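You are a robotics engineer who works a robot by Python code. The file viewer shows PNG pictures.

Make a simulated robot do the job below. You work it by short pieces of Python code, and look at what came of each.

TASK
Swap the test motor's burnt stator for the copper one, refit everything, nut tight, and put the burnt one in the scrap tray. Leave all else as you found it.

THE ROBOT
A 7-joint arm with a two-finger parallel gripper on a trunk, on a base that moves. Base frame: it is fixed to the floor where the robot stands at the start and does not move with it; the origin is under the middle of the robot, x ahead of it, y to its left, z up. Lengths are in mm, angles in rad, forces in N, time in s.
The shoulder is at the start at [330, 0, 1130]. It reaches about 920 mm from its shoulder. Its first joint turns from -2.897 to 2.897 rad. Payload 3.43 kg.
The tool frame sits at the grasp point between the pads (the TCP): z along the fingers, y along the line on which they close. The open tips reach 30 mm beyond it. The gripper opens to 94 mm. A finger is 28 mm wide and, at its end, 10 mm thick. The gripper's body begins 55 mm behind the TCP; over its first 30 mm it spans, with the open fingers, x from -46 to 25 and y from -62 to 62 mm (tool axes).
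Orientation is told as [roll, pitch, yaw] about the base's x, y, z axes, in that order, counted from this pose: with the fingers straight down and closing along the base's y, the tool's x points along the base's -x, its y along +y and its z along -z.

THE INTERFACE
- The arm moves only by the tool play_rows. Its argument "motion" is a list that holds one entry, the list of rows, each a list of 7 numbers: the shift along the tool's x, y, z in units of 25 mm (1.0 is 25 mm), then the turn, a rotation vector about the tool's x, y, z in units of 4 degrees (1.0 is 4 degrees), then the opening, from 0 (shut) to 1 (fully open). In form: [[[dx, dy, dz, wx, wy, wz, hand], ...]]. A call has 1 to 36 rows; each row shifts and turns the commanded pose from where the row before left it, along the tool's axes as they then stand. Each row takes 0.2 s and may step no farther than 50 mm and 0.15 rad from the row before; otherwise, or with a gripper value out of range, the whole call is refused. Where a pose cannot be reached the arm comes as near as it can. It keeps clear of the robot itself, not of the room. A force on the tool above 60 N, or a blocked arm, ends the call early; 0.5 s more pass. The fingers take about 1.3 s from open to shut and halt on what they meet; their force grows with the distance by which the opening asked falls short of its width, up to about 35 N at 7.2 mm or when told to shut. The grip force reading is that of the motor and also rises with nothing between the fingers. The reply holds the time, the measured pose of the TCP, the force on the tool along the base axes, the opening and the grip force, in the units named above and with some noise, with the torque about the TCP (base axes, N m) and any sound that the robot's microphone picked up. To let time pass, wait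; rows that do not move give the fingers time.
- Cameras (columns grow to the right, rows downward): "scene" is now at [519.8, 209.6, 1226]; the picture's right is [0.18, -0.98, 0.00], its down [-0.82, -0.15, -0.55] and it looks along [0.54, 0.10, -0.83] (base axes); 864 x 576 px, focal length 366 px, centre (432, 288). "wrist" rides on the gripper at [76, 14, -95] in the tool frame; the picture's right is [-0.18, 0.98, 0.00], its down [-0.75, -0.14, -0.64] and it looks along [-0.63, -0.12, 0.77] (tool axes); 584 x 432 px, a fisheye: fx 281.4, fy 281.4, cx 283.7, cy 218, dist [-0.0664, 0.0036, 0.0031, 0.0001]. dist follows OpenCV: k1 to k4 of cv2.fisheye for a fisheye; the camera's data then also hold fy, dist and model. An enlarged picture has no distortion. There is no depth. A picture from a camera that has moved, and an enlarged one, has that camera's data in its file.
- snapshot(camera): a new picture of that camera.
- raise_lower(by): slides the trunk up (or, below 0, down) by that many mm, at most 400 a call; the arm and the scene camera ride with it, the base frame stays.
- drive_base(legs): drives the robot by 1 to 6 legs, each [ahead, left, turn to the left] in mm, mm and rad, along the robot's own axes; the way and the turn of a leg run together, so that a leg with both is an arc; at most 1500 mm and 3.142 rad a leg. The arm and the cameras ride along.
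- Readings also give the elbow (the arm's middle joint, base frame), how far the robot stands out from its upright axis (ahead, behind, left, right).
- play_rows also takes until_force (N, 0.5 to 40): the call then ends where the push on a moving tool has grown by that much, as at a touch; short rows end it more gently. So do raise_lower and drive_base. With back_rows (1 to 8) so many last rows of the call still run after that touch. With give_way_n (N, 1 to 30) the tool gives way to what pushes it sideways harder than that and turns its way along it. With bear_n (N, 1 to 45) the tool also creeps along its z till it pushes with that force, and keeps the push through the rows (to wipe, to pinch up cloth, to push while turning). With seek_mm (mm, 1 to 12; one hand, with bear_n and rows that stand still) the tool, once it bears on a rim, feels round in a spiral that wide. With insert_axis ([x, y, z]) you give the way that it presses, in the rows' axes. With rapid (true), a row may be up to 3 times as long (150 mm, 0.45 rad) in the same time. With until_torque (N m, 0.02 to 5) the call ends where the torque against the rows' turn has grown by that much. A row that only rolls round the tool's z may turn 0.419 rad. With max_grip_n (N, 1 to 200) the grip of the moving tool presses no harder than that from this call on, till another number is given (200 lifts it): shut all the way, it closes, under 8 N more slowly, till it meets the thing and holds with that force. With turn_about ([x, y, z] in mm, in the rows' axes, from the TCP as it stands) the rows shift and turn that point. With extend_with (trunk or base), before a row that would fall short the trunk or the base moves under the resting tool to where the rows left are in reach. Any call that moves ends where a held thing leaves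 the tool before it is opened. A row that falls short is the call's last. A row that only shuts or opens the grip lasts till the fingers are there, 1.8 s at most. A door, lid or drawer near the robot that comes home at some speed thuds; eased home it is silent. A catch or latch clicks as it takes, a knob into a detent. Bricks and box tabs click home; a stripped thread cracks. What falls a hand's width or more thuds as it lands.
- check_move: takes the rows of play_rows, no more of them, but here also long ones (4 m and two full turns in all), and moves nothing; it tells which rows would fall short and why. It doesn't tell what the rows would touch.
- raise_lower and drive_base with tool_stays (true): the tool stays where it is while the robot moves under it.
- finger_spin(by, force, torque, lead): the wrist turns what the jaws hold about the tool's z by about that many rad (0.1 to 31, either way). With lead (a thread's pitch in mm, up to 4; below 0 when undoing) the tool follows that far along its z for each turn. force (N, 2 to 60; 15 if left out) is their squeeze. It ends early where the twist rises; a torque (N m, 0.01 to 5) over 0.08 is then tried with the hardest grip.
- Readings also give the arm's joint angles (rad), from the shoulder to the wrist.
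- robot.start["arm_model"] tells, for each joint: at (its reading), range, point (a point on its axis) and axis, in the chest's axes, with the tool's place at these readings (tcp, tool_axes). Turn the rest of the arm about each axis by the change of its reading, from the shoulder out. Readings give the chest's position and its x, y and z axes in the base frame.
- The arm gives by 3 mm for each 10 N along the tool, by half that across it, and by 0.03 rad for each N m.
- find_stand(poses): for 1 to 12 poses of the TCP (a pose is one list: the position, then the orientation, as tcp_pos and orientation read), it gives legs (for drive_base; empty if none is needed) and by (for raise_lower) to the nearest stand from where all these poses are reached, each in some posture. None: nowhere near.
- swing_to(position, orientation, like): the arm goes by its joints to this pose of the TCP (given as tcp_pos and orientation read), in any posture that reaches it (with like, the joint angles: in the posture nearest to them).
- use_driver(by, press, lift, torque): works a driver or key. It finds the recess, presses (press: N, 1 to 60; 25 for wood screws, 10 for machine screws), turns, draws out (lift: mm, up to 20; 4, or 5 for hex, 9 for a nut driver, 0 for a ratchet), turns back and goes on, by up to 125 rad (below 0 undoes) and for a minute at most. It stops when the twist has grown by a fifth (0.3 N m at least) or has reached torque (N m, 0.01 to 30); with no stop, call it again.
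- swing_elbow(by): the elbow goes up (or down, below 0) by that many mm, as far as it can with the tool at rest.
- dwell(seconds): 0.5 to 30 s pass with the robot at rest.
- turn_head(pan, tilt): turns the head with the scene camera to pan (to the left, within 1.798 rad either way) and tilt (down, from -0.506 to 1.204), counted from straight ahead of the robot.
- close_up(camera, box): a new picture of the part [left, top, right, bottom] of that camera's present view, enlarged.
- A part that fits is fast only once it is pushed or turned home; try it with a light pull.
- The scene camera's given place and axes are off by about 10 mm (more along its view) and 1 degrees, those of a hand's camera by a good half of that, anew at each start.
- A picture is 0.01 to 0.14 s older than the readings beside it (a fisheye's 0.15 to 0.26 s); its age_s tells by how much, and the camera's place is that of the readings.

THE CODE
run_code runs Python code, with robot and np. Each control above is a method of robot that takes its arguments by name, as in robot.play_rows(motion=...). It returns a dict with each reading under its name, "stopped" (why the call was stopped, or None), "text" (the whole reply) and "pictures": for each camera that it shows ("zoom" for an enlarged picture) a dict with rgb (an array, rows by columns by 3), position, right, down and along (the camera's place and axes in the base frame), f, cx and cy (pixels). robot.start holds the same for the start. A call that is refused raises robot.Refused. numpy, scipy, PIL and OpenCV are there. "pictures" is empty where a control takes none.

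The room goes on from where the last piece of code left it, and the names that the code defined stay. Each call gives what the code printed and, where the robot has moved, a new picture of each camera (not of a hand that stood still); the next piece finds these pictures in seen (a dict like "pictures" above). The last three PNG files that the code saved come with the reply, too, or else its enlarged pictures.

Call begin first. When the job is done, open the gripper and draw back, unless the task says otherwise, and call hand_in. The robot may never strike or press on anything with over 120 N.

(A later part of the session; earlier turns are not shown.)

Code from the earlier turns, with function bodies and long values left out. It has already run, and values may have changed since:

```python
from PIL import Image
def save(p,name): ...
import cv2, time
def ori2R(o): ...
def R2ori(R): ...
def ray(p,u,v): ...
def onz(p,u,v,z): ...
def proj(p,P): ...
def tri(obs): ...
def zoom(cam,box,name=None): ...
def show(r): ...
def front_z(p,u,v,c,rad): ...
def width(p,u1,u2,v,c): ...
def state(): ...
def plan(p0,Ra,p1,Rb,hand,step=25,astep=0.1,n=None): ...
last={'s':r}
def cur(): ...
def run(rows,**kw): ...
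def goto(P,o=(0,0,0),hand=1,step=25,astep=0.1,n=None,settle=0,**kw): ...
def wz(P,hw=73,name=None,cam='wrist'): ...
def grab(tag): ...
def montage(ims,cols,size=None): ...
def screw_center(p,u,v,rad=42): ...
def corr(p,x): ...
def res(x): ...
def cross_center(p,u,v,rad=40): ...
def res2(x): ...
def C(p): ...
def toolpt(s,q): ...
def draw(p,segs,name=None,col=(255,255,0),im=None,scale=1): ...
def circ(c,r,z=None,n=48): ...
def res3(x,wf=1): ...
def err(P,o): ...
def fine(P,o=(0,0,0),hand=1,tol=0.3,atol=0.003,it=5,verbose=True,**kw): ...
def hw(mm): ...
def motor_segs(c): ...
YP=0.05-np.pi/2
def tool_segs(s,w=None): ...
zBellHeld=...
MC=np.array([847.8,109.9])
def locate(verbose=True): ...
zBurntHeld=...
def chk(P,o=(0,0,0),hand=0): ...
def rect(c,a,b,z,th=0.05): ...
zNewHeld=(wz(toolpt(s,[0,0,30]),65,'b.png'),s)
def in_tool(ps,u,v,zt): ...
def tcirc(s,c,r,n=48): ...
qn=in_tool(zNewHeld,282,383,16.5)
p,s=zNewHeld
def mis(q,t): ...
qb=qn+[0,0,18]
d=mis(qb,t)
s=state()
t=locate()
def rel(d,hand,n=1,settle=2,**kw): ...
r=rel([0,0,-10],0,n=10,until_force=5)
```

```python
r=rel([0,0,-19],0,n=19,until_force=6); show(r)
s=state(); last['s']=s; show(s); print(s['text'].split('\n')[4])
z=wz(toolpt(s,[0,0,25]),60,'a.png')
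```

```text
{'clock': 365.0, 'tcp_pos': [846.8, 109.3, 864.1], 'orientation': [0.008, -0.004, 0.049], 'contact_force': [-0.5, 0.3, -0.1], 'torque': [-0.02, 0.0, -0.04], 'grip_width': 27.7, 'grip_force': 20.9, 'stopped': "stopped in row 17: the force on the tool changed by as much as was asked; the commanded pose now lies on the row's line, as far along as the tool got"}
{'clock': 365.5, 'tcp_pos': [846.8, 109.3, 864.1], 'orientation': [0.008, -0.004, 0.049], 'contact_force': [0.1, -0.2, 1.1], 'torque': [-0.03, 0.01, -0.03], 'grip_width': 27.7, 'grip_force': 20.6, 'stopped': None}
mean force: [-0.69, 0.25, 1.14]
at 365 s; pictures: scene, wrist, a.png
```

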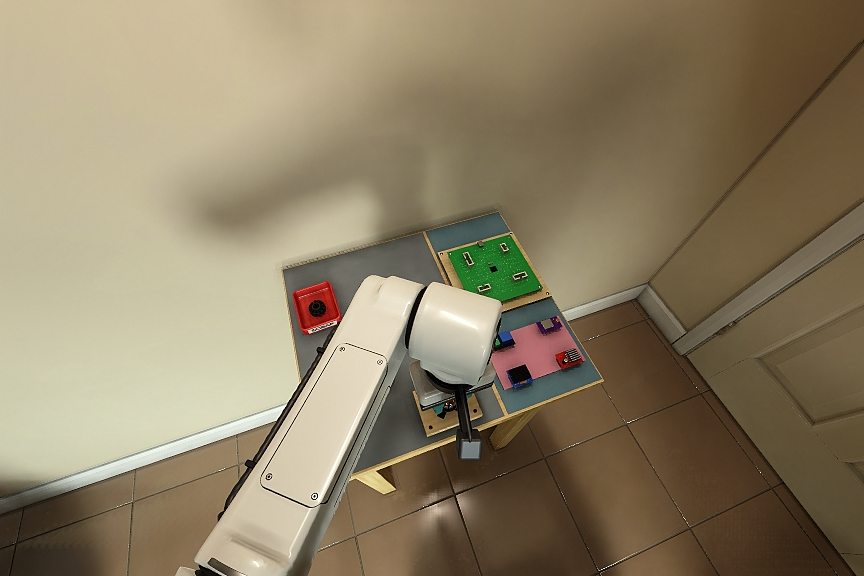

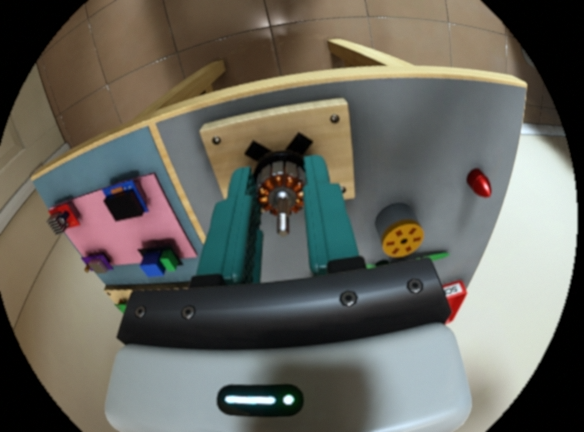

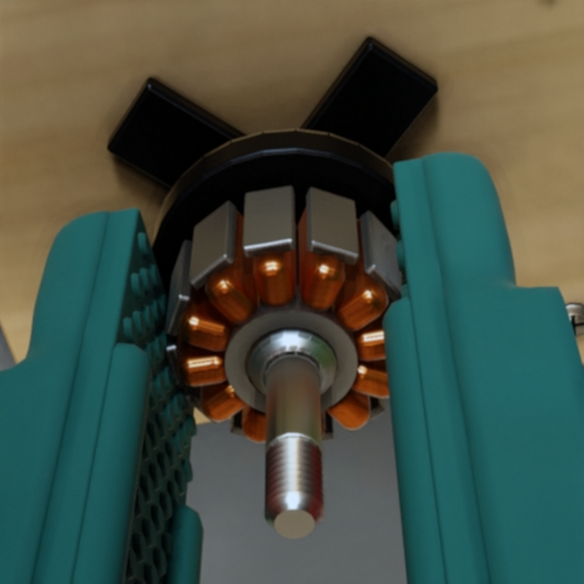

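```python
r=run([[0,0,0,0,0,0,hw(46)]]*2); show(r)
r=goto([*MC,920],(0,0,0.0),hand=hw(46),step=8,settle=2); s=state(); last['s']=s
t=locate(); Mt=MC+t[:2]
z=wz([*MC,845],45)
draw(C(z),[circ(Mt,17.75,830.2+t[2]),circ(Mt,7.5,848+t[2]),circ(Mt,2.0,874+t[2])],'a.png',col=(0,255,255),scale=1.5)
BELL=np.array([916.5,195.2])
r=goto([*BELL,915],hand=hw(54),step=15)
r=goto([*BELL,866],hand=hw(54),step=10,settle=2); s=state(); last['s']=s; show(s)
zb=wz([*BELL,820],60)
draw(C(zb),[circ(BELL,17.75,825.5),circ(BELL,3.3,825.5)],'b.png',col=(0,255,255),scale=1.5);
```

```text
{'clock': 366.6, 'tcp_pos': [846.9, 109.4, 863.8], 'orientation': [0.006, -0.004, 0.049], 'contact_force': [-1.0, -1.0, 0.6], 'torque': [-0.01, 0.01, 0.01], 'grip_width': 45.7, 'grip_force': 0.0, 'stopped': None}
screws ['FL', 'FR', 'BL', 'BR'] offset [-0.039 -1.455 -0.91 ] res [0.015 0.052 0.124 0.016]
{'clock': 373.2, 'tcp_pos': [916.6, 197.0, 865.6], 'orientation': [-0.003, 0.0, -0.004], 'contact_force': [0.1, 0.4, 0.5], 'torque': [0.02, 0.0, -0.01], 'grip_width': 53.6, 'grip_force': 0.1, 'stopped': None}
at 373 s; pictures: scene, wrist, a.png, b.png
```

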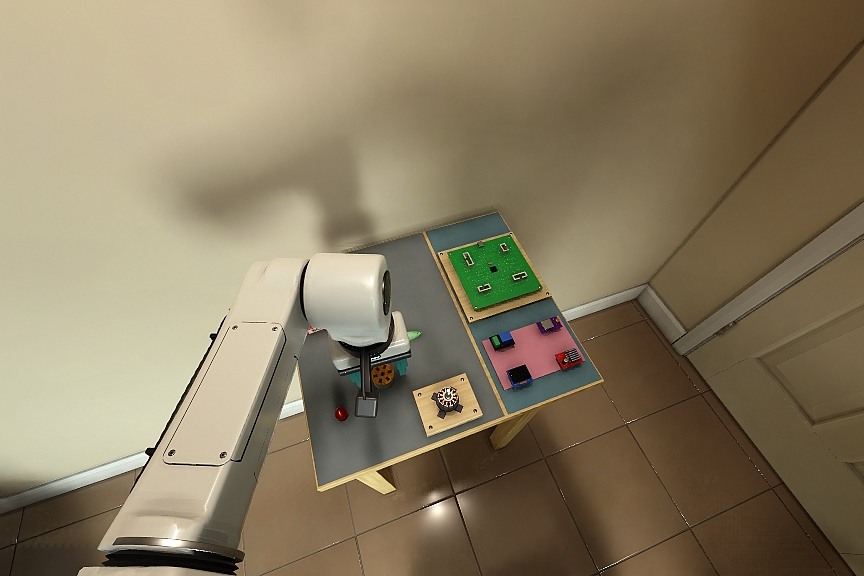

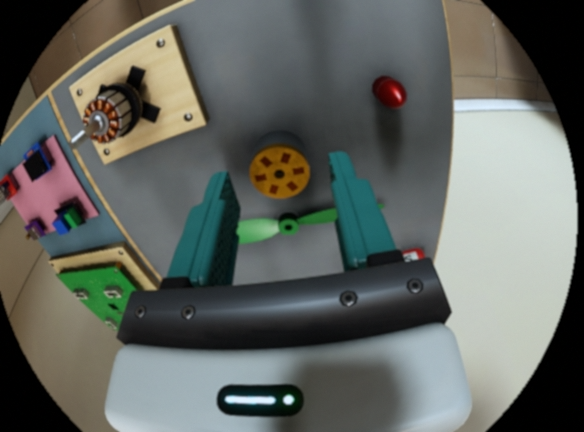

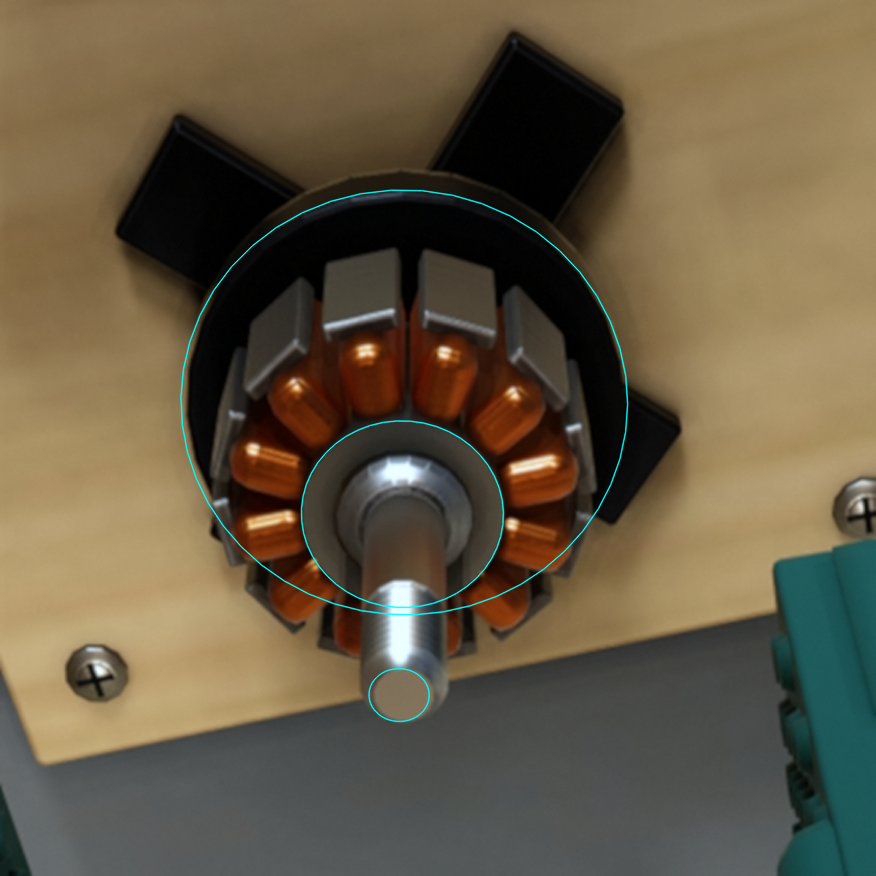

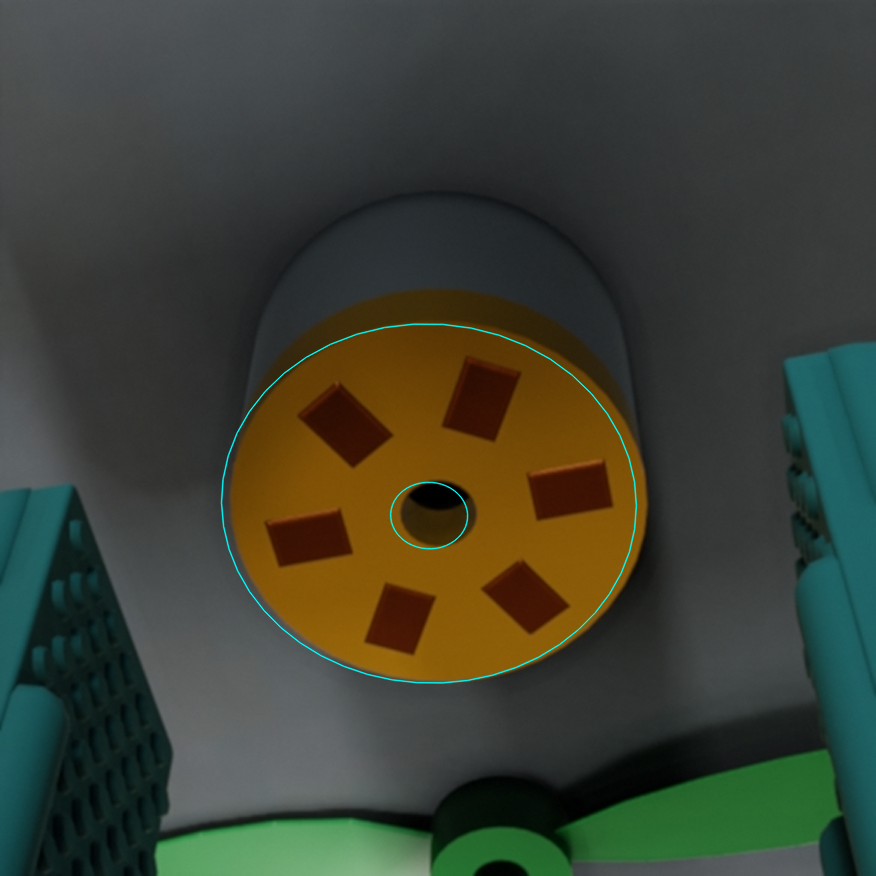

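```python
BELL=np.array([916.4,195.8])
r=goto([*BELL,835],hand=hw(54),step=4,settle=2,until_force=3); s=state(); last['s']=s; show(s)
r=run([[0,0,0,0,0,0,0]],max_grip_n=28); s=state(); last['s']=s; show(s); bell_grip2=s
z=wz(toolpt(s,[0,0,20]),65,'a.png')
r=goto([*s['tcp_pos'][:2],935],hand=0,step=8); show(r)
r=goto([*MC,930],hand=0,step=12,settle=2); s=state(); last['s']=s; show(s)
zBH=(wz(toolpt(s,[0,0,20]),60,'b.png'),s)
t=locate()
```

```text
{'clock': 375.9, 'tcp_pos': [916.9, 195.3, 835.8], 'orientation': [-0.002, -0.001, 0.005], 'contact_force': [0.1, -0.2, 1.0], 'torque': [0.0, 0.03, 0.01], 'grip_width': 53.6, 'grip_force': 0.1, 'stopped': None}
{'clock': 377.7, 'tcp_pos': [916.4, 195.1, 836.8], 'orientation': [0.004, -0.001, 0.005], 'contact_force': [-1.3, -0.2, 1.4], 'torque': [-0.01, 0.0, 0.01], 'grip_width': 34.9, 'grip_force': 27.4, 'stopped': None}
{'clock': 380.8, 'tcp_pos': [916.3, 197.3, 934.1], 'orientation': [-0.001, 0.001, -0.004], 'contact_force': [-0.2, 0.9, -0.3], 'torque': [-0.02, -0.02, 0.0], 'grip_width': 34.9, 'grip_force': 27.1, 'stopped': None}
{'clock': 383.8, 'tcp_pos': [850.1, 108.2, 931.0], 'orientation': [-0.001, 0.002, 0.005], 'contact_force': [0.3, 0.9, 0.2], 'torque': [0.0, 0.02, 0.03], 'grip_width': 34.9, 'grip_force': 27.3, 'stopped': None}
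screws ['FL', 'FR', 'BL', 'BR'] offset [ 0.372  0.166 -1.159] res [0.103 0.043 0.044 0.077]
at 384 s; pictures: scene, wrist, a.png, b.png
```

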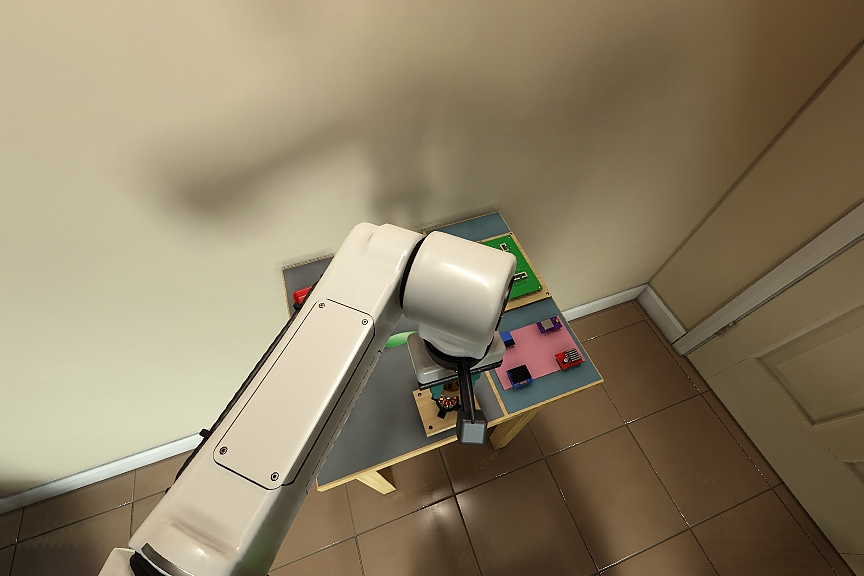

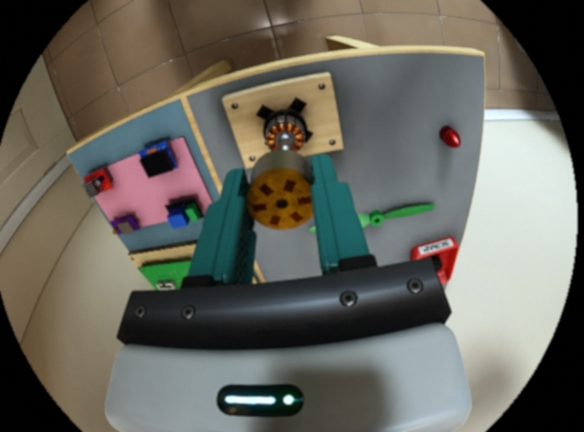

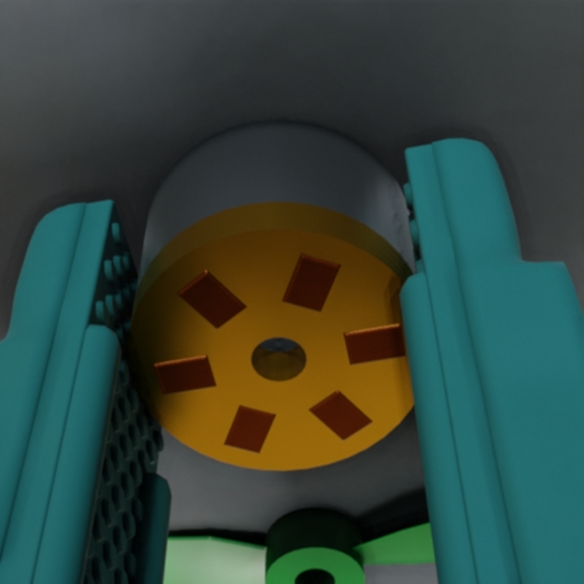

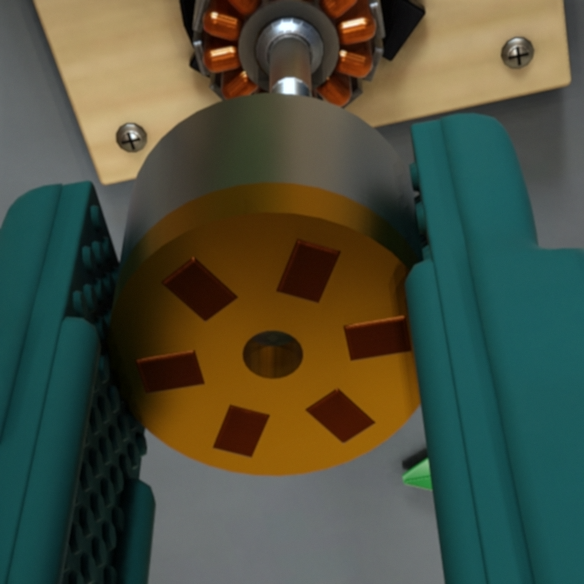

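```python
ims=[]
for zt in (10,11.3,12.6):
    q=in_tool(zBH,273,354.5,zt); print(q)
p,s=zBH; qB=in_tool(zBH,273,354.5,11.3)
i1=draw(C(p),[tcirc(s,qB,17.6),tcirc(s,qB,3.2),tcirc(s,qB+[0,0,25.5],17.6)],col=(0,255,255),scale=1.3)
p,s=zBellHeld; q1=in_tool(zBellHeld,264,372.5,7.5); print(q1)
i2=draw(C(p),[tcirc(s,q1,17.6),tcirc(s,q1,3.2),tcirc(s,q1+[0,0,25.5],17.6)],col=(0,255,255),scale=1.3)
Image.fromarray(montage([i1,i2],2)).save('a.png')
# slot-centre pattern for scale
def slots(ps,zt,seeds):
    p,s=ps; im=cv2.GaussianBlur(np.asarray(p['rgb']).astype(np.float32),(0,0),1)
    m=((im[...,1]/(im[...,0]+1)<0.5)&(im[...,0]>25)).astype(np.uint8)
    n,lab,st,cen=cv2.connectedComponentsWithStats(m)
    return np.array([in_tool(ps,*cen[lab[v,u]],zt) for u,v in seeds])
A=slots(zBH,11.0,[(200,288),(308,270),(340,415),(241,430),(170,371)])
B=slots(zBellHeld,7.2,[(195,312),(296,293),(328,428),(236,443),(168,389)])
for S in (A,B): print(np.linalg.norm(S[0]-S[2]),np.linalg.norm(S[1]-S[3]),S[:4].mean(0))
p=C(zb); im=cv2.GaussianBlur(np.asarray(p['rgb']).astype(np.float32),(0,0),1)
m=((im[...,1]/(im[...,0]+1)<0.5)&(im[...,0]>25)).astype(np.uint8); n,lab,st,cen=cv2.connectedComponentsWithStats(m)
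S=np.array([onz(p,*cen[lab[v,u]],825.8) for u,v in [(230,283),(321,266),(350,398),(267,413)]]); print(np.linalg.norm(S[0]-S[2]),np.linalg.norm(S[1]-S[3]))
```

```text
[ 1.576 -0.291 10.   ]
[ 0.602 -0.484 11.3  ]
[-0.372 -0.677 12.6  ]
[ 0.729 -1.576  7.5  ]
22.68091058569398 22.69085582439464 [ 0.878 -0.507 11.   ]
22.954939576083856 22.94758237599388 [ 1.022 -1.6    7.2  ]
22.86227158657787 22.887219930417196
at 384 s; pictures: a.png
```

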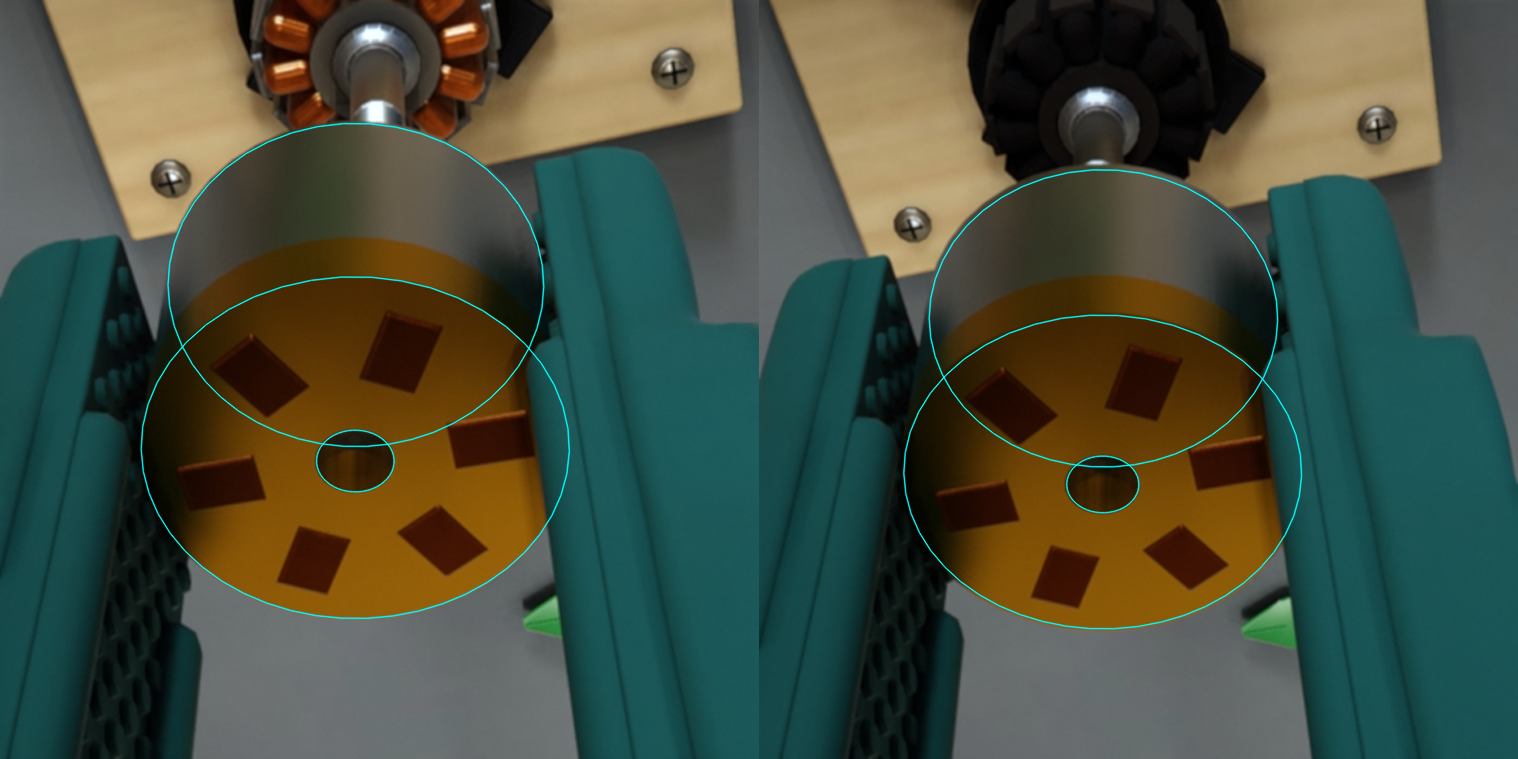

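```python
qB=in_tool(zBH,273,354.5,11.8); qb=qB+[0,0,6]
d=mis(qb,t); s=last['s']; print(d)
r=goto([s['tcp_pos'][0]+d[0],s['tcp_pos'][1]+d[1],898],hand=0,step=3,settle=2,until_force=3); s=state(); last['s']=s; show(s)
t=locate(); d=mis(qb,t); print(d)
for i in range(3):
    if np.linalg.norm(d)<0.45: break
    r=rel([*(d*0.7),0],0); s=state(); last['s']=s; show(s); t=locate(); d=mis(qb,t); print(d)
z=wz(toolpt(s,[0,0,25]),60,'b.png')
```

```text
[-1.668  2.443]
{'clock': 387.3, 'tcp_pos': [847.6, 109.8, 895.4], 'orientation': [-0.001, 0.002, 0.005], 'contact_force': [-0.5, -0.7, -1.1], 'torque': [0.03, -0.01, 0.0], 'grip_width': 34.9, 'grip_force': 26.8, 'stopped': None}
screws ['FL', 'FR', 'BL', 'BR'] offset [ 1.372 -0.568 -0.533] res [0.051 0.31  0.109 1.712]
[1.832 0.11 ]
{'clock': 388.5, 'tcp_pos': [848.6, 109.1, 897.4], 'orientation': [-0.001, 0.002, 0.005], 'contact_force': [-0.2, -0.8, 0.0], 'torque': [0.0, -0.01, -0.01], 'grip_width': 34.9, 'grip_force': 27.5, 'stopped': None}
screws ['FL', 'FR', 'BL', 'BR'] offset [ 0.838  1.029 -0.016] res [0.013 0.165 0.032 1.211]
[0.298 2.406]
{'clock': 389.7, 'tcp_pos': [848.8, 112.0, 897.5], 'orientation': [-0.001, 0.002, 0.005], 'contact_force': [-0.5, 0.2, -0.4], 'torque': [-0.01, 0.0, 0.0], 'grip_width': 34.9, 'grip_force': 27.4, 'stopped': None}
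screws ['FL', 'FR', 'BL'] offset [ 1.039 -0.194 -0.676] res [0.082 0.015 0.076]
[ 0.299 -1.717]
{'clock': 390.9, 'tcp_pos': [849.1, 110.2, 899.0], 'orientation': [-0.001, 0.002, 0.005], 'contact_force': [0.0, 0.3, -1.0], 'torque': [0.0, -0.01, -0.01], 'grip_width': 34.9, 'grip_force': 27.1, 'stopped': None}
screws ['FL', 'FR', 'BL', 'BR'] offset [ 0.884  0.195 -0.462] res [0.045 0.083 0.093 2.469]
[-0.156  0.472]
at 391 s; pictures: scene, wrist, b.png
```

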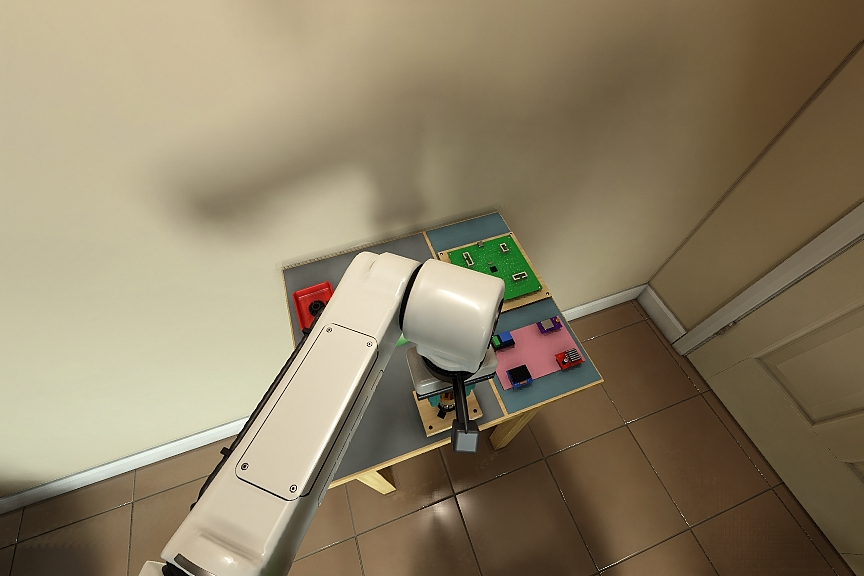

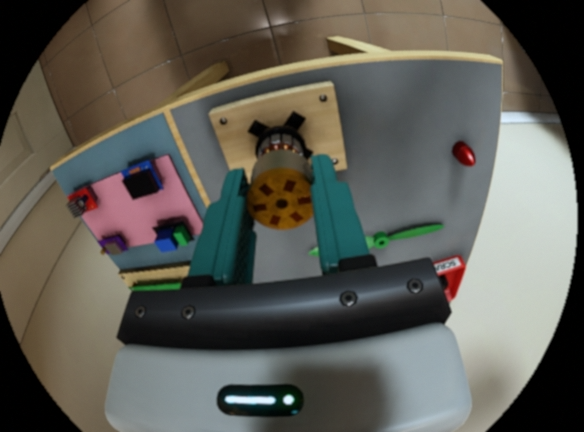

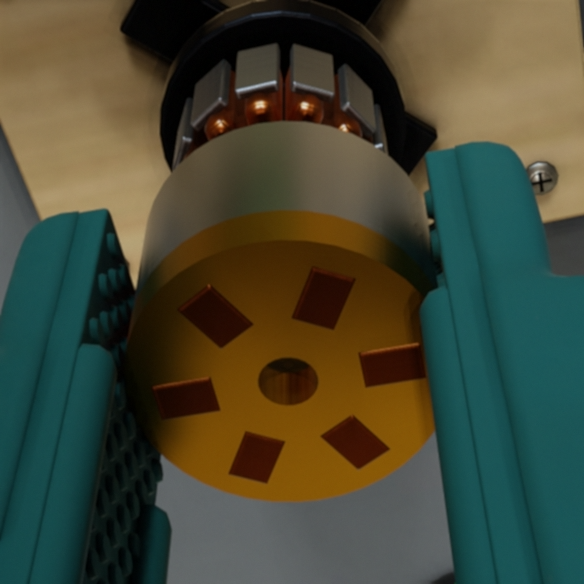

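```python
r=rel([0,0,-16],0,n=16,until_force=3); show(r)
s=state(); last['s']=s; show(s); t=locate(); print(mis(qb,t))
z=wz(toolpt(s,[0,0,25]),60,'b.png')
```

```text
{'clock': 393.4, 'tcp_pos': [849.2, 109.1, 891.2], 'orientation': [-0.001, -0.001, -0.004], 'contact_force': [0.0, -1.1, 1.2], 'torque': [0.01, 0.0, 0.0], 'grip_width': 34.9, 'grip_force': 27.4, 'stopped': "stopped in row 10: the force on the tool changed by as much as was asked; the commanded pose now lies on the row's line, as far along as the tool got"}
{'clock': 393.9, 'tcp_pos': [849.2, 109.1, 891.2], 'orientation': [-0.001, -0.001, -0.004], 'contact_force': [-0.5, -0.7, 0.8], 'torque': [0.0, 0.02, -0.02], 'grip_width': 34.9, 'grip_force': 26.9, 'stopped': None}
screws ['FL', 'FR', 'BL'] offset [ 0.431  0.002 -0.261] res [0.104 0.015 0.078]
[-0.757  1.377]
at 394 s; pictures: scene, wrist, b.png
```

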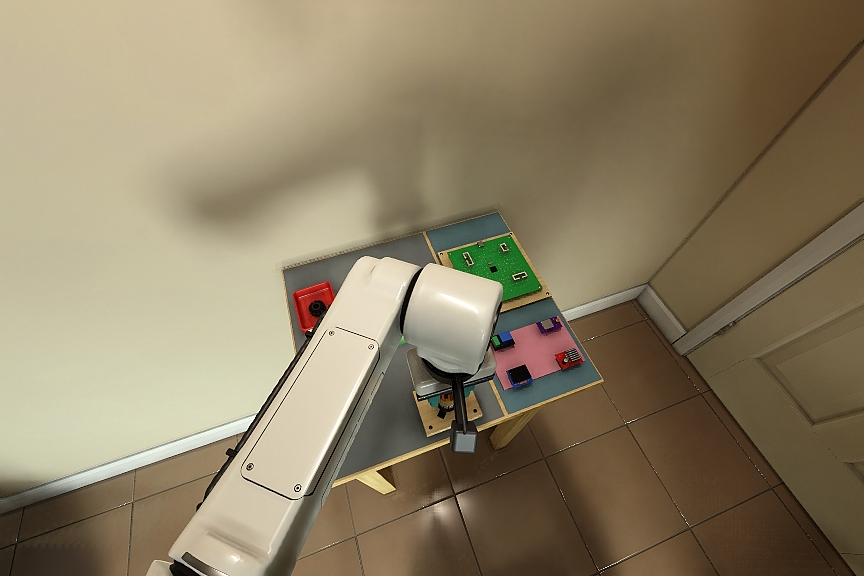

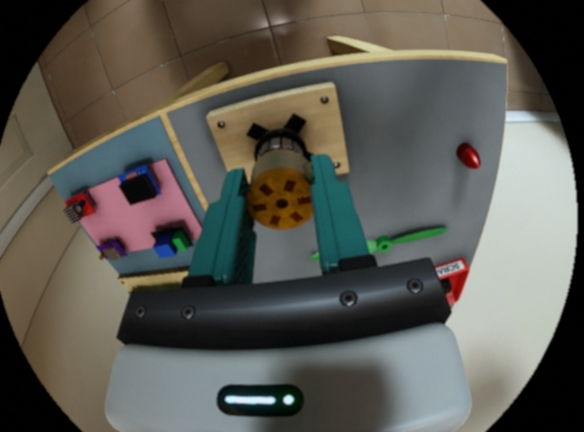

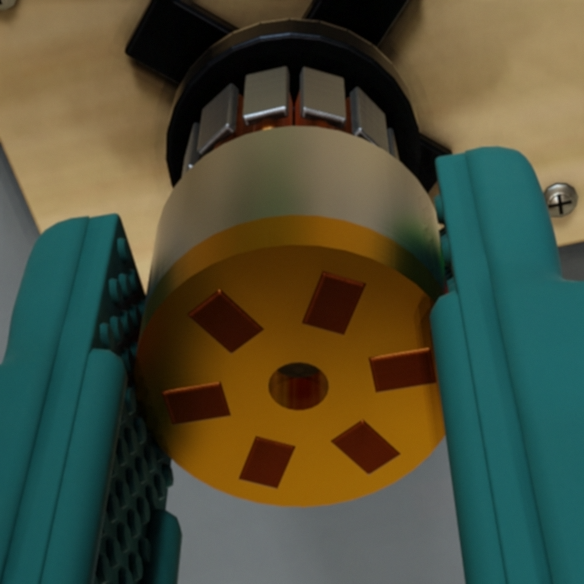

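```python
r=rel([-0.6,1.2,0],0); s=state(); last['s']=s; show(s); t=locate(); print(mis(qb,t))
r=rel([0,0,-8],0,n=10,until_force=4); show(r)
s=state(); last['s']=s; show(s); t=locate(); print(mis(qb,t))
z=wz(toolpt(s,[0,0,25]),60,'b.png')
```

```text
{'clock': 395.0, 'tcp_pos': [848.9, 111.0, 891.4], 'orientation': [-0.001, -0.001, -0.004], 'contact_force': [-0.1, -0.5, 0.4], 'torque': [-0.01, 0.02, -0.01], 'grip_width': 34.9, 'grip_force': 27.5, 'stopped': None}
screws ['FL', 'FR', 'BL'] offset [ 0.809  0.258 -0.569] res [0.047 0.028 0.092]
[-0.079 -0.267]
{'clock': 396.3, 'tcp_pos': [849.8, 112.2, 890.3], 'orientation': [-0.001, -0.001, -0.004], 'contact_force': [0.1, 0.1, 1.7], 'torque': [-0.03, -0.01, 0.02], 'grip_width': 34.9, 'grip_force': 27.5, 'stopped': "stopped in row 4: the force on the tool changed by as much as was asked; the commanded pose now lies on the row's line, as far along as the tool got"}
{'clock': 396.8, 'tcp_pos': [849.8, 112.3, 890.3], 'orientation': [-0.001, -0.001, -0.004], 'contact_force': [0.0, 0.4, 0.6], 'torque': [-0.01, -0.03, 0.01], 'grip_width': 34.9, 'grip_force': 26.9, 'stopped': None}
screws ['FL', 'FR', 'BL'] offset [ 0.439  0.867 -1.566] res [0.072 0.009 0.092]
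[-1.349 -0.958]
at 397 s; pictures: scene, wrist, b.png
```

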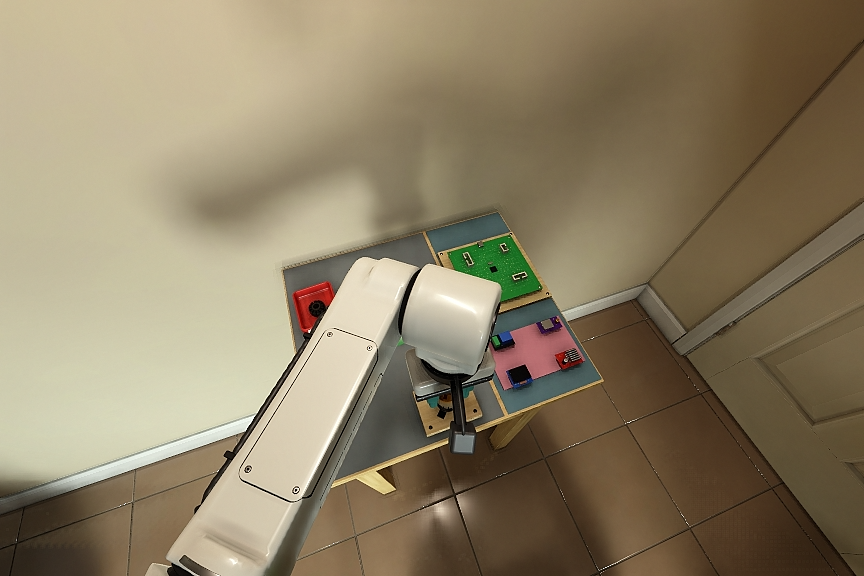

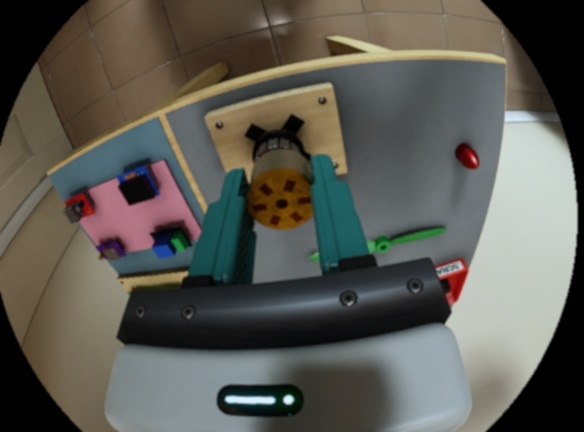

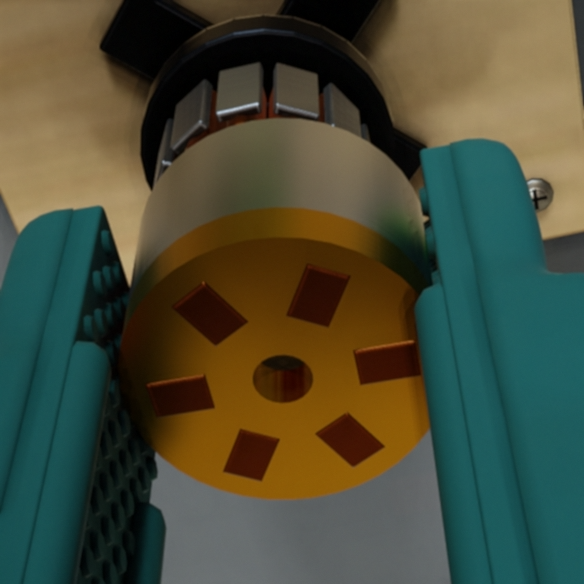

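```python
r=rel([-1.0,-0.7,0],0); show(r)
r=run([[0,0,0,0,0,0,0]]*5,bear_n=8,seek_mm=3); print(r['text'])
s=state(); last['s']=s; show(s); t=locate(); print(mis(qb,t))
z=wz(toolpt(s,[0,0,25]),60,'b.png')
```

```text
{'clock': 397.4, 'tcp_pos': [847.3, 110.6, 891.1], 'orientation': [-0.001, -0.001, -0.004], 'contact_force': [-0.1, 0.1, 1.2], 'torque': [0.0, -0.01, -0.02], 'grip_width': 34.9, 'grip_force': 27.3, 'stopped': None}
clock: 403.1
tcp_pos: [847.7, 109.5, 866.1]
orientation: [-0.001, -0.001, -0.004]
contact_force: [-0.3, 0.1, 0.7]
mean force: [0.36, -0.06, 4.52]
torque: [-0.01, -0.02, 0.0]
grip_width: 34.9
grip_force: 27.1
joint angles: [-1.464, 1.145, 1.906, 1.981, -1.045, -1.461, -0.62]
elbow: [606.8, 325.7, 1125.6]
joints allow a turn about the tool's z of: [2.094, -2.967]
the tool went since the first touch: [-0.1, -0.8, -13.8]
trunk travel left (down, up): [-487.0, 123.0]
robot x, y, heading: [204.4, 1.0, -0.001]
stands out: [732.0, 450.0, 409.0, 290.0]
chest position: [530.7, -1.1, 1290.5]
chest axes: [[1.0, -0.003, -0.0001], [0.003, 1.0, -0.0001], [0.0001, 0.0001, 1.0]]
head pan, tilt: [-0.302, 1.0]
stops so far: 1
stopped in row 5: it sank and bears again, or is held from two sides; the commanded pose is now the measured one
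{'clock': 403.6, 'tcp_pos': [847.7, 109.5, 866.1], 'orientation': [-0.001, -0.001, -0.004], 'contact_force': [0.1, 1.0, 1.8], 'torque': [0.0, 0.0, 0.05], 'grip_width': 34.9, 'grip_force': 27.0, 'stopped': None}
screws ['FL', 'FR'] offset [-0.03   0.64   0.316] res [0.026 0.028]
[0.282 1.615]
at 404 s; pictures: scene, wrist, b.png
```

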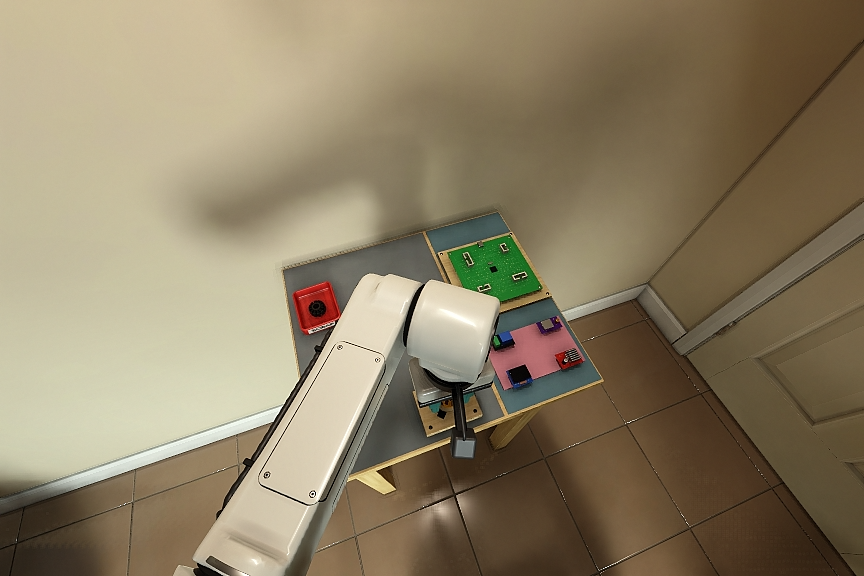

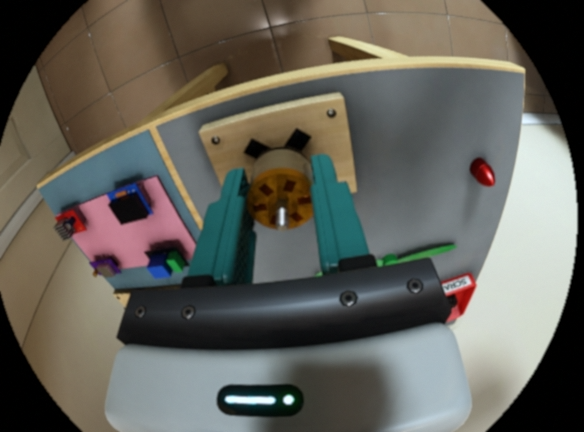

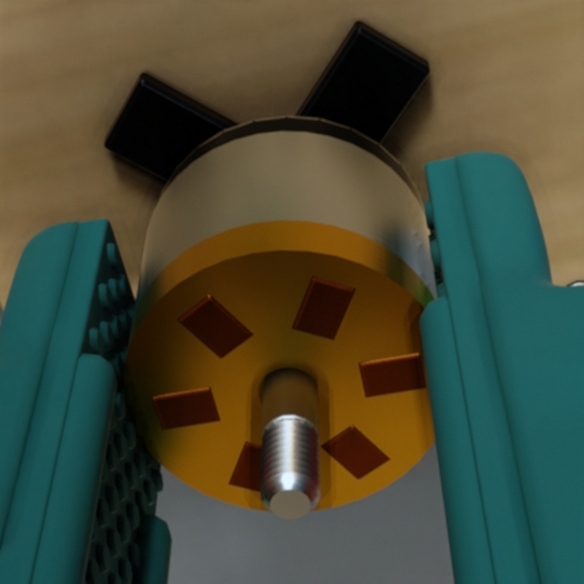

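```python
r=run([[0,0,0,0,0,0,hw(54)]]*2); show(r)
r=goto([*MC,924],hand=hw(54),step=8,settle=2); s=state(); last['s']=s
t=locate(); Mt=MC+t[:2]
z=wz([*MC,850],50)
draw(C(z),[circ(Mt,17.6,855.6+t[2]),circ(Mt,17.6,825.7+t[2]),circ(Mt,2.0,874+t[2])],'a.png',col=(0,255,255),scale=1.5)
PROP=np.array([974.8,189.0])
r=goto([*PROP,915],(0,0,YP),hand=hw(32),step=15,astep=0.12)
r=goto([*PROP,855],(0,0,YP),hand=hw(32),step=10,settle=2); s=state(); last['s']=s; show(s)
zp=wz([*PROP,805],60)
draw(C(zp),[circ(PROP,8,809.3),circ(PROP,3.2,809.3)],'b.png',col=(0,255,255),scale=1.5);
```

```text
{'clock': 404.6, 'tcp_pos': [847.9, 109.6, 865.8], 'orientation': [-0.001, -0.001, -0.004], 'contact_force': [-0.3, 0.0, 0.6], 'torque': [-0.01, -0.01, -0.04], 'grip_width': 54.0, 'grip_force': 0.1, 'stopped': None}
screws ['FL', 'FR', 'BL', 'BR'] offset [0.56  0.107 0.174] res [0.078 0.009 0.019 0.056]
{'clock': 412.7, 'tcp_pos': [975.9, 190.1, 853.7], 'orientation': [0.003, 0.0, -1.517], 'contact_force': [0.7, 0.2, -0.4], 'torque': [-0.01, 0.01, 0.03], 'grip_width': 32.6, 'grip_force': 0.1, 'stopped': None}
at 413 s; pictures: scene, wrist, a.png, b.png
```

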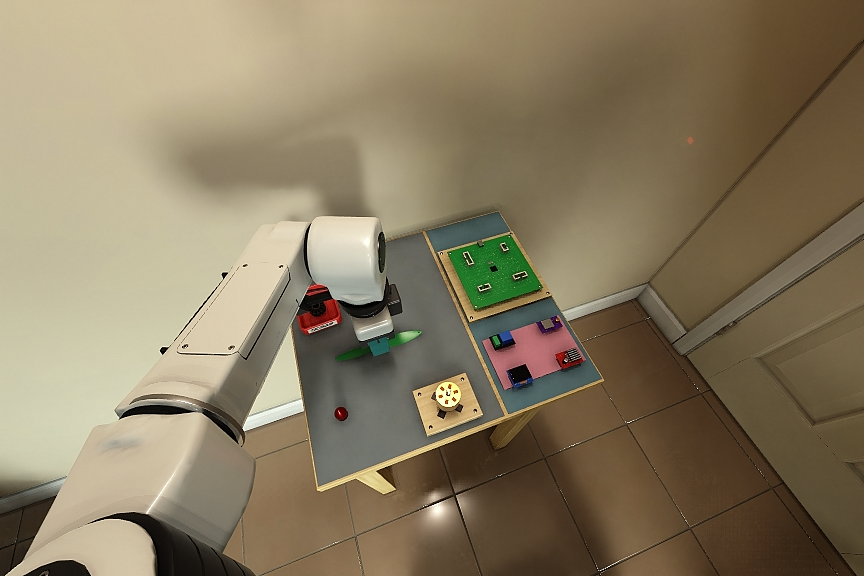

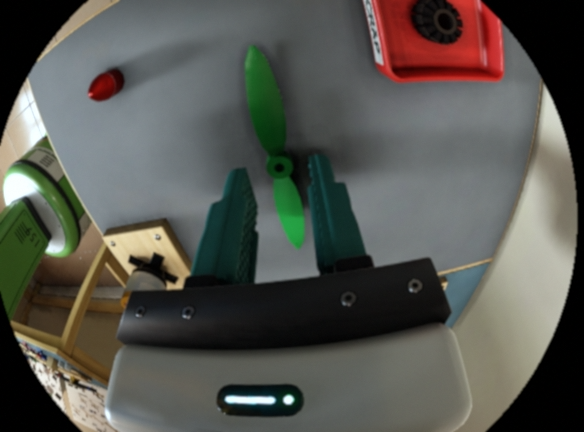

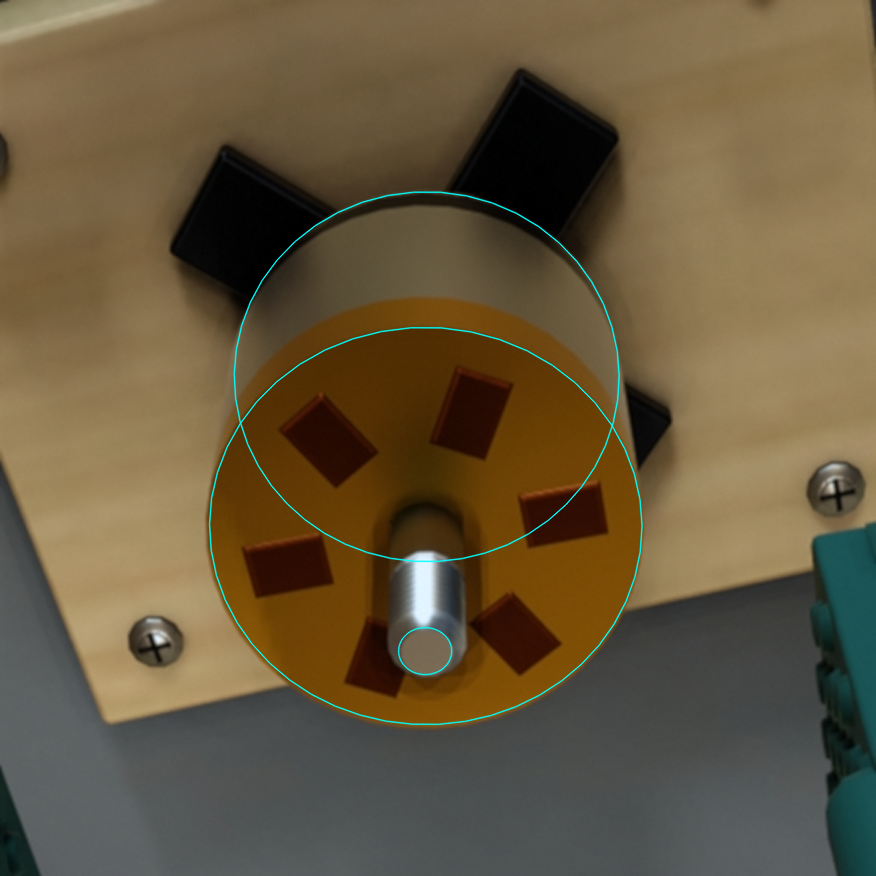

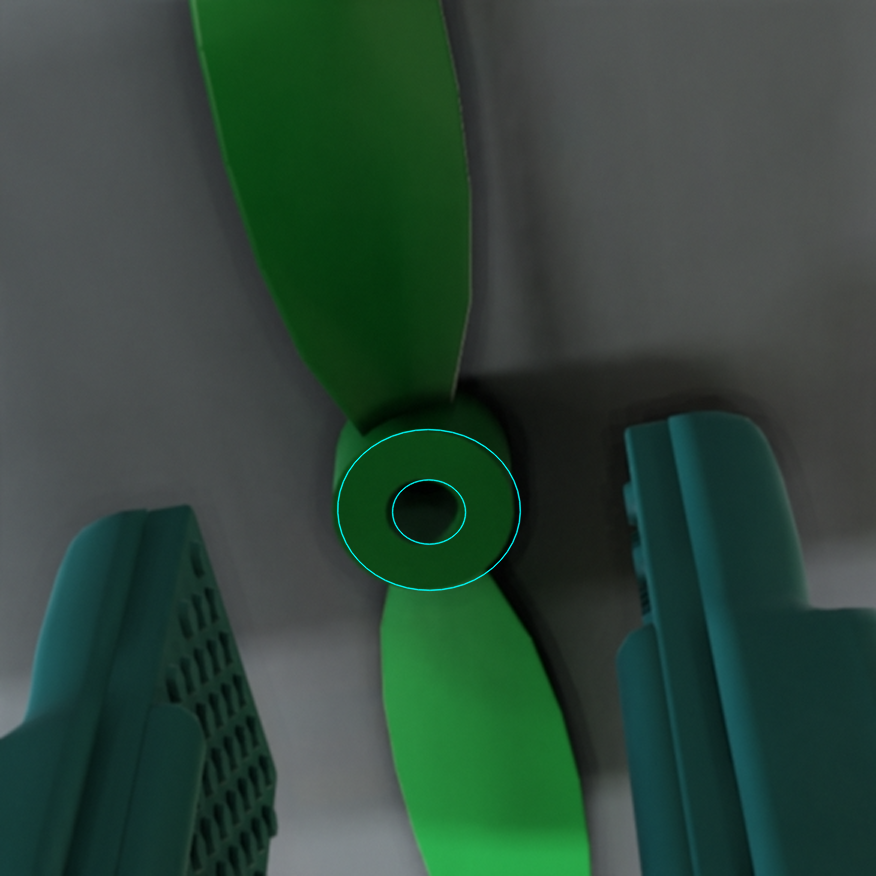

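```python
PROP=np.array([974.4,189.0])
r=goto([*PROP,833],(0,0,YP),hand=hw(32),step=3,settle=2,until_force=3); s=state(); last['s']=s; show(s)
r=run([[0,0,0,0,0,0,0]],max_grip_n=20); s=state(); last['s']=s; show(s); prop_grip2=s
zPG=(wz(toolpt(s,[0,0,28]),55,'a.png'),s)
r=goto([*s['tcp_pos'][:2],930],(0,0,YP),hand=0,step=8); show(r)
r=goto([*MC,922],(0,0,YP),hand=0,step=12,settle=2); s=state(); last['s']=s; show(s)
zPH=(wz(toolpt(s,[0,0,28]),40,'b.png'),s)
t=locate()
```

```text
{'clock': 415.2, 'tcp_pos': [975.5, 188.9, 833.7], 'orientation': [0.002, -0.001, -1.527], 'contact_force': [-0.1, 0.6, -0.4], 'torque': [0.0, 0.0, -0.03], 'grip_width': 32.6, 'grip_force': 0.1, 'stopped': None}
{'clock': 417.6, 'tcp_pos': [975.0, 188.4, 833.9], 'orientation': [0.001, -0.002, -1.524], 'contact_force': [-0.3, 0.4, 1.9], 'torque': [0.01, 0.0, 0.01], 'grip_width': 14.8, 'grip_force': 20.3, 'stopped': None}
{'clock': 420.7, 'tcp_pos': [973.3, 190.0, 929.9], 'orientation': [0.001, -0.002, -1.524], 'contact_force': [-0.9, -0.9, -0.3], 'torque': [0.02, -0.02, 0.02], 'grip_width': 14.8, 'grip_force': 20.5, 'stopped': None}
{'clock': 424.2, 'tcp_pos': [849.0, 108.6, 921.9], 'orientation': [0.003, 0.006, -1.514], 'contact_force': [-1.4, 0.5, 0.1], 'torque': [0.01, -0.05, -0.01], 'grip_width': 14.8, 'grip_force': 21.1, 'stopped': None}
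screws ['FL', 'BL', 'BR'] offset [ 0.886 -0.507 -0.877] res [0.079 0.016 0.07 ]
at 424 s; pictures: scene, wrist, a.png, b.png
```

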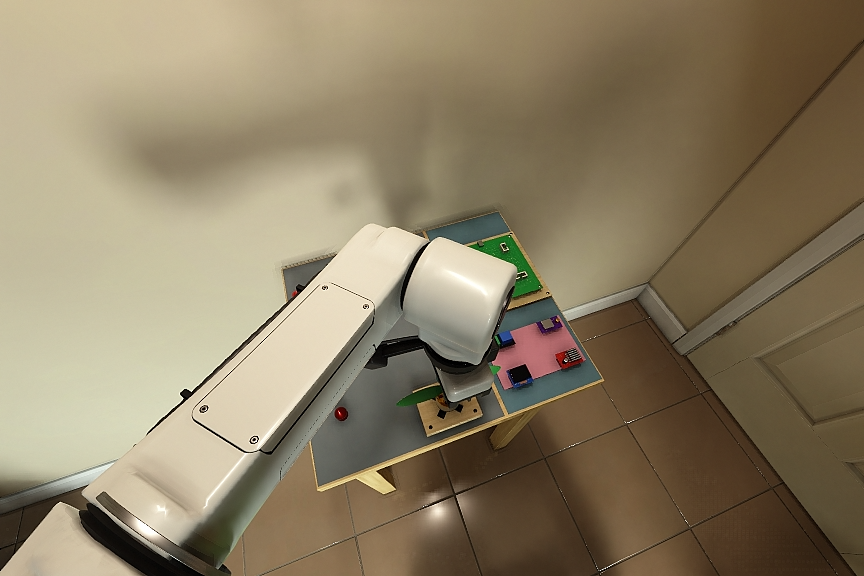

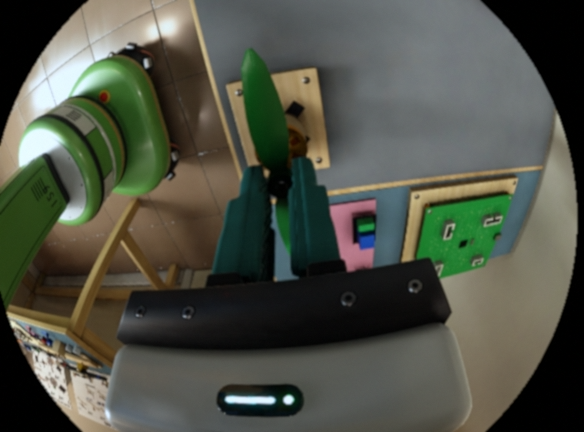

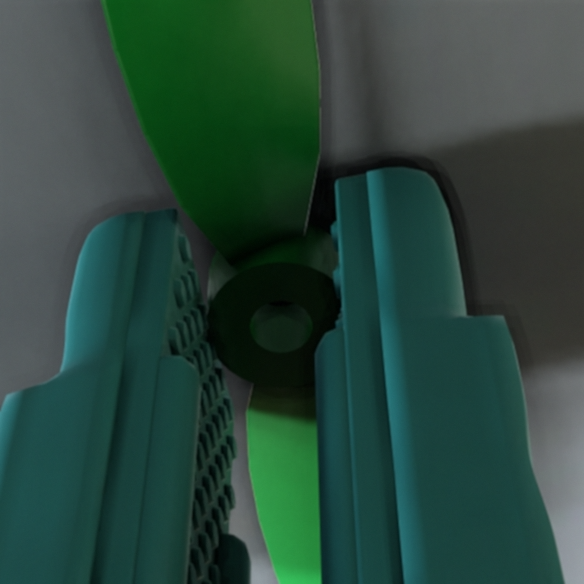

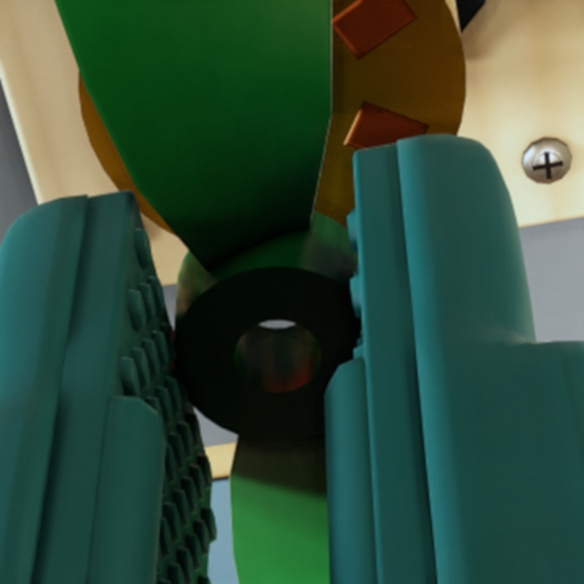

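```python
qP=in_tool(zPH,278,356,24.5); print(qP); qb=qP+[0,0,9.3]
d=mis(qb,t); s=last['s']; print(d)
r=goto([s['tcp_pos'][0]+d[0],s['tcp_pos'][1]+d[1],912.5],(0,0,YP),hand=0,step=2,settle=2,until_force=2); s=state(); last['s']=s; show(s)
t=locate(); d=mis(qb,t); print(d)
r=rel([*(d*0.5),-9],0,n=10,until_force=2); show(r)
s=state(); last['s']=s; show(s); t=locate(); print(mis(qb,t))
z=wz(toolpt(s,[0,0,28]),45,'b.png')
```

```text
[-0.789  0.045 24.5  ]
[-0.493  1.369]
{'clock': 426.3, 'tcp_pos': [850.3, 109.0, 910.8], 'orientation': [-0.001, -0.005, -1.523], 'contact_force': [-1.1, 0.8, 0.5], 'torque': [-0.03, 0.01, 0.01], 'grip_width': 14.8, 'grip_force': 20.3, 'stopped': None}
screws ['FL', 'BL', 'BR'] offset [ 1.306 -1.144 -0.556] res [0.061 0.044 0.075]
[-1.251  0.712]
{'clock': 428.9, 'tcp_pos': [848.2, 109.6, 903.4], 'orientation': [-0.001, -0.005, -1.523], 'contact_force': [-0.6, 0.3, -1.0], 'torque': [0.01, -0.01, 0.01], 'grip_width': 14.8, 'grip_force': 20.8, 'stopped': None}
{'clock': 429.4, 'tcp_pos': [848.3, 109.5, 903.4], 'orientation': [-0.001, -0.005, -1.523], 'contact_force': [-0.2, 1.4, -0.3], 'torque': [0.0, 0.03, 0.0], 'grip_width': 14.8, 'grip_force': 21.1, 'stopped': None}
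screws ['FL', 'BL', 'BR'] offset [ 1.637 -0.313 -0.642] res [0.033 0.02  0.059]
[1.08  1.043]
at 429 s; pictures: scene, wrist, b.png
```

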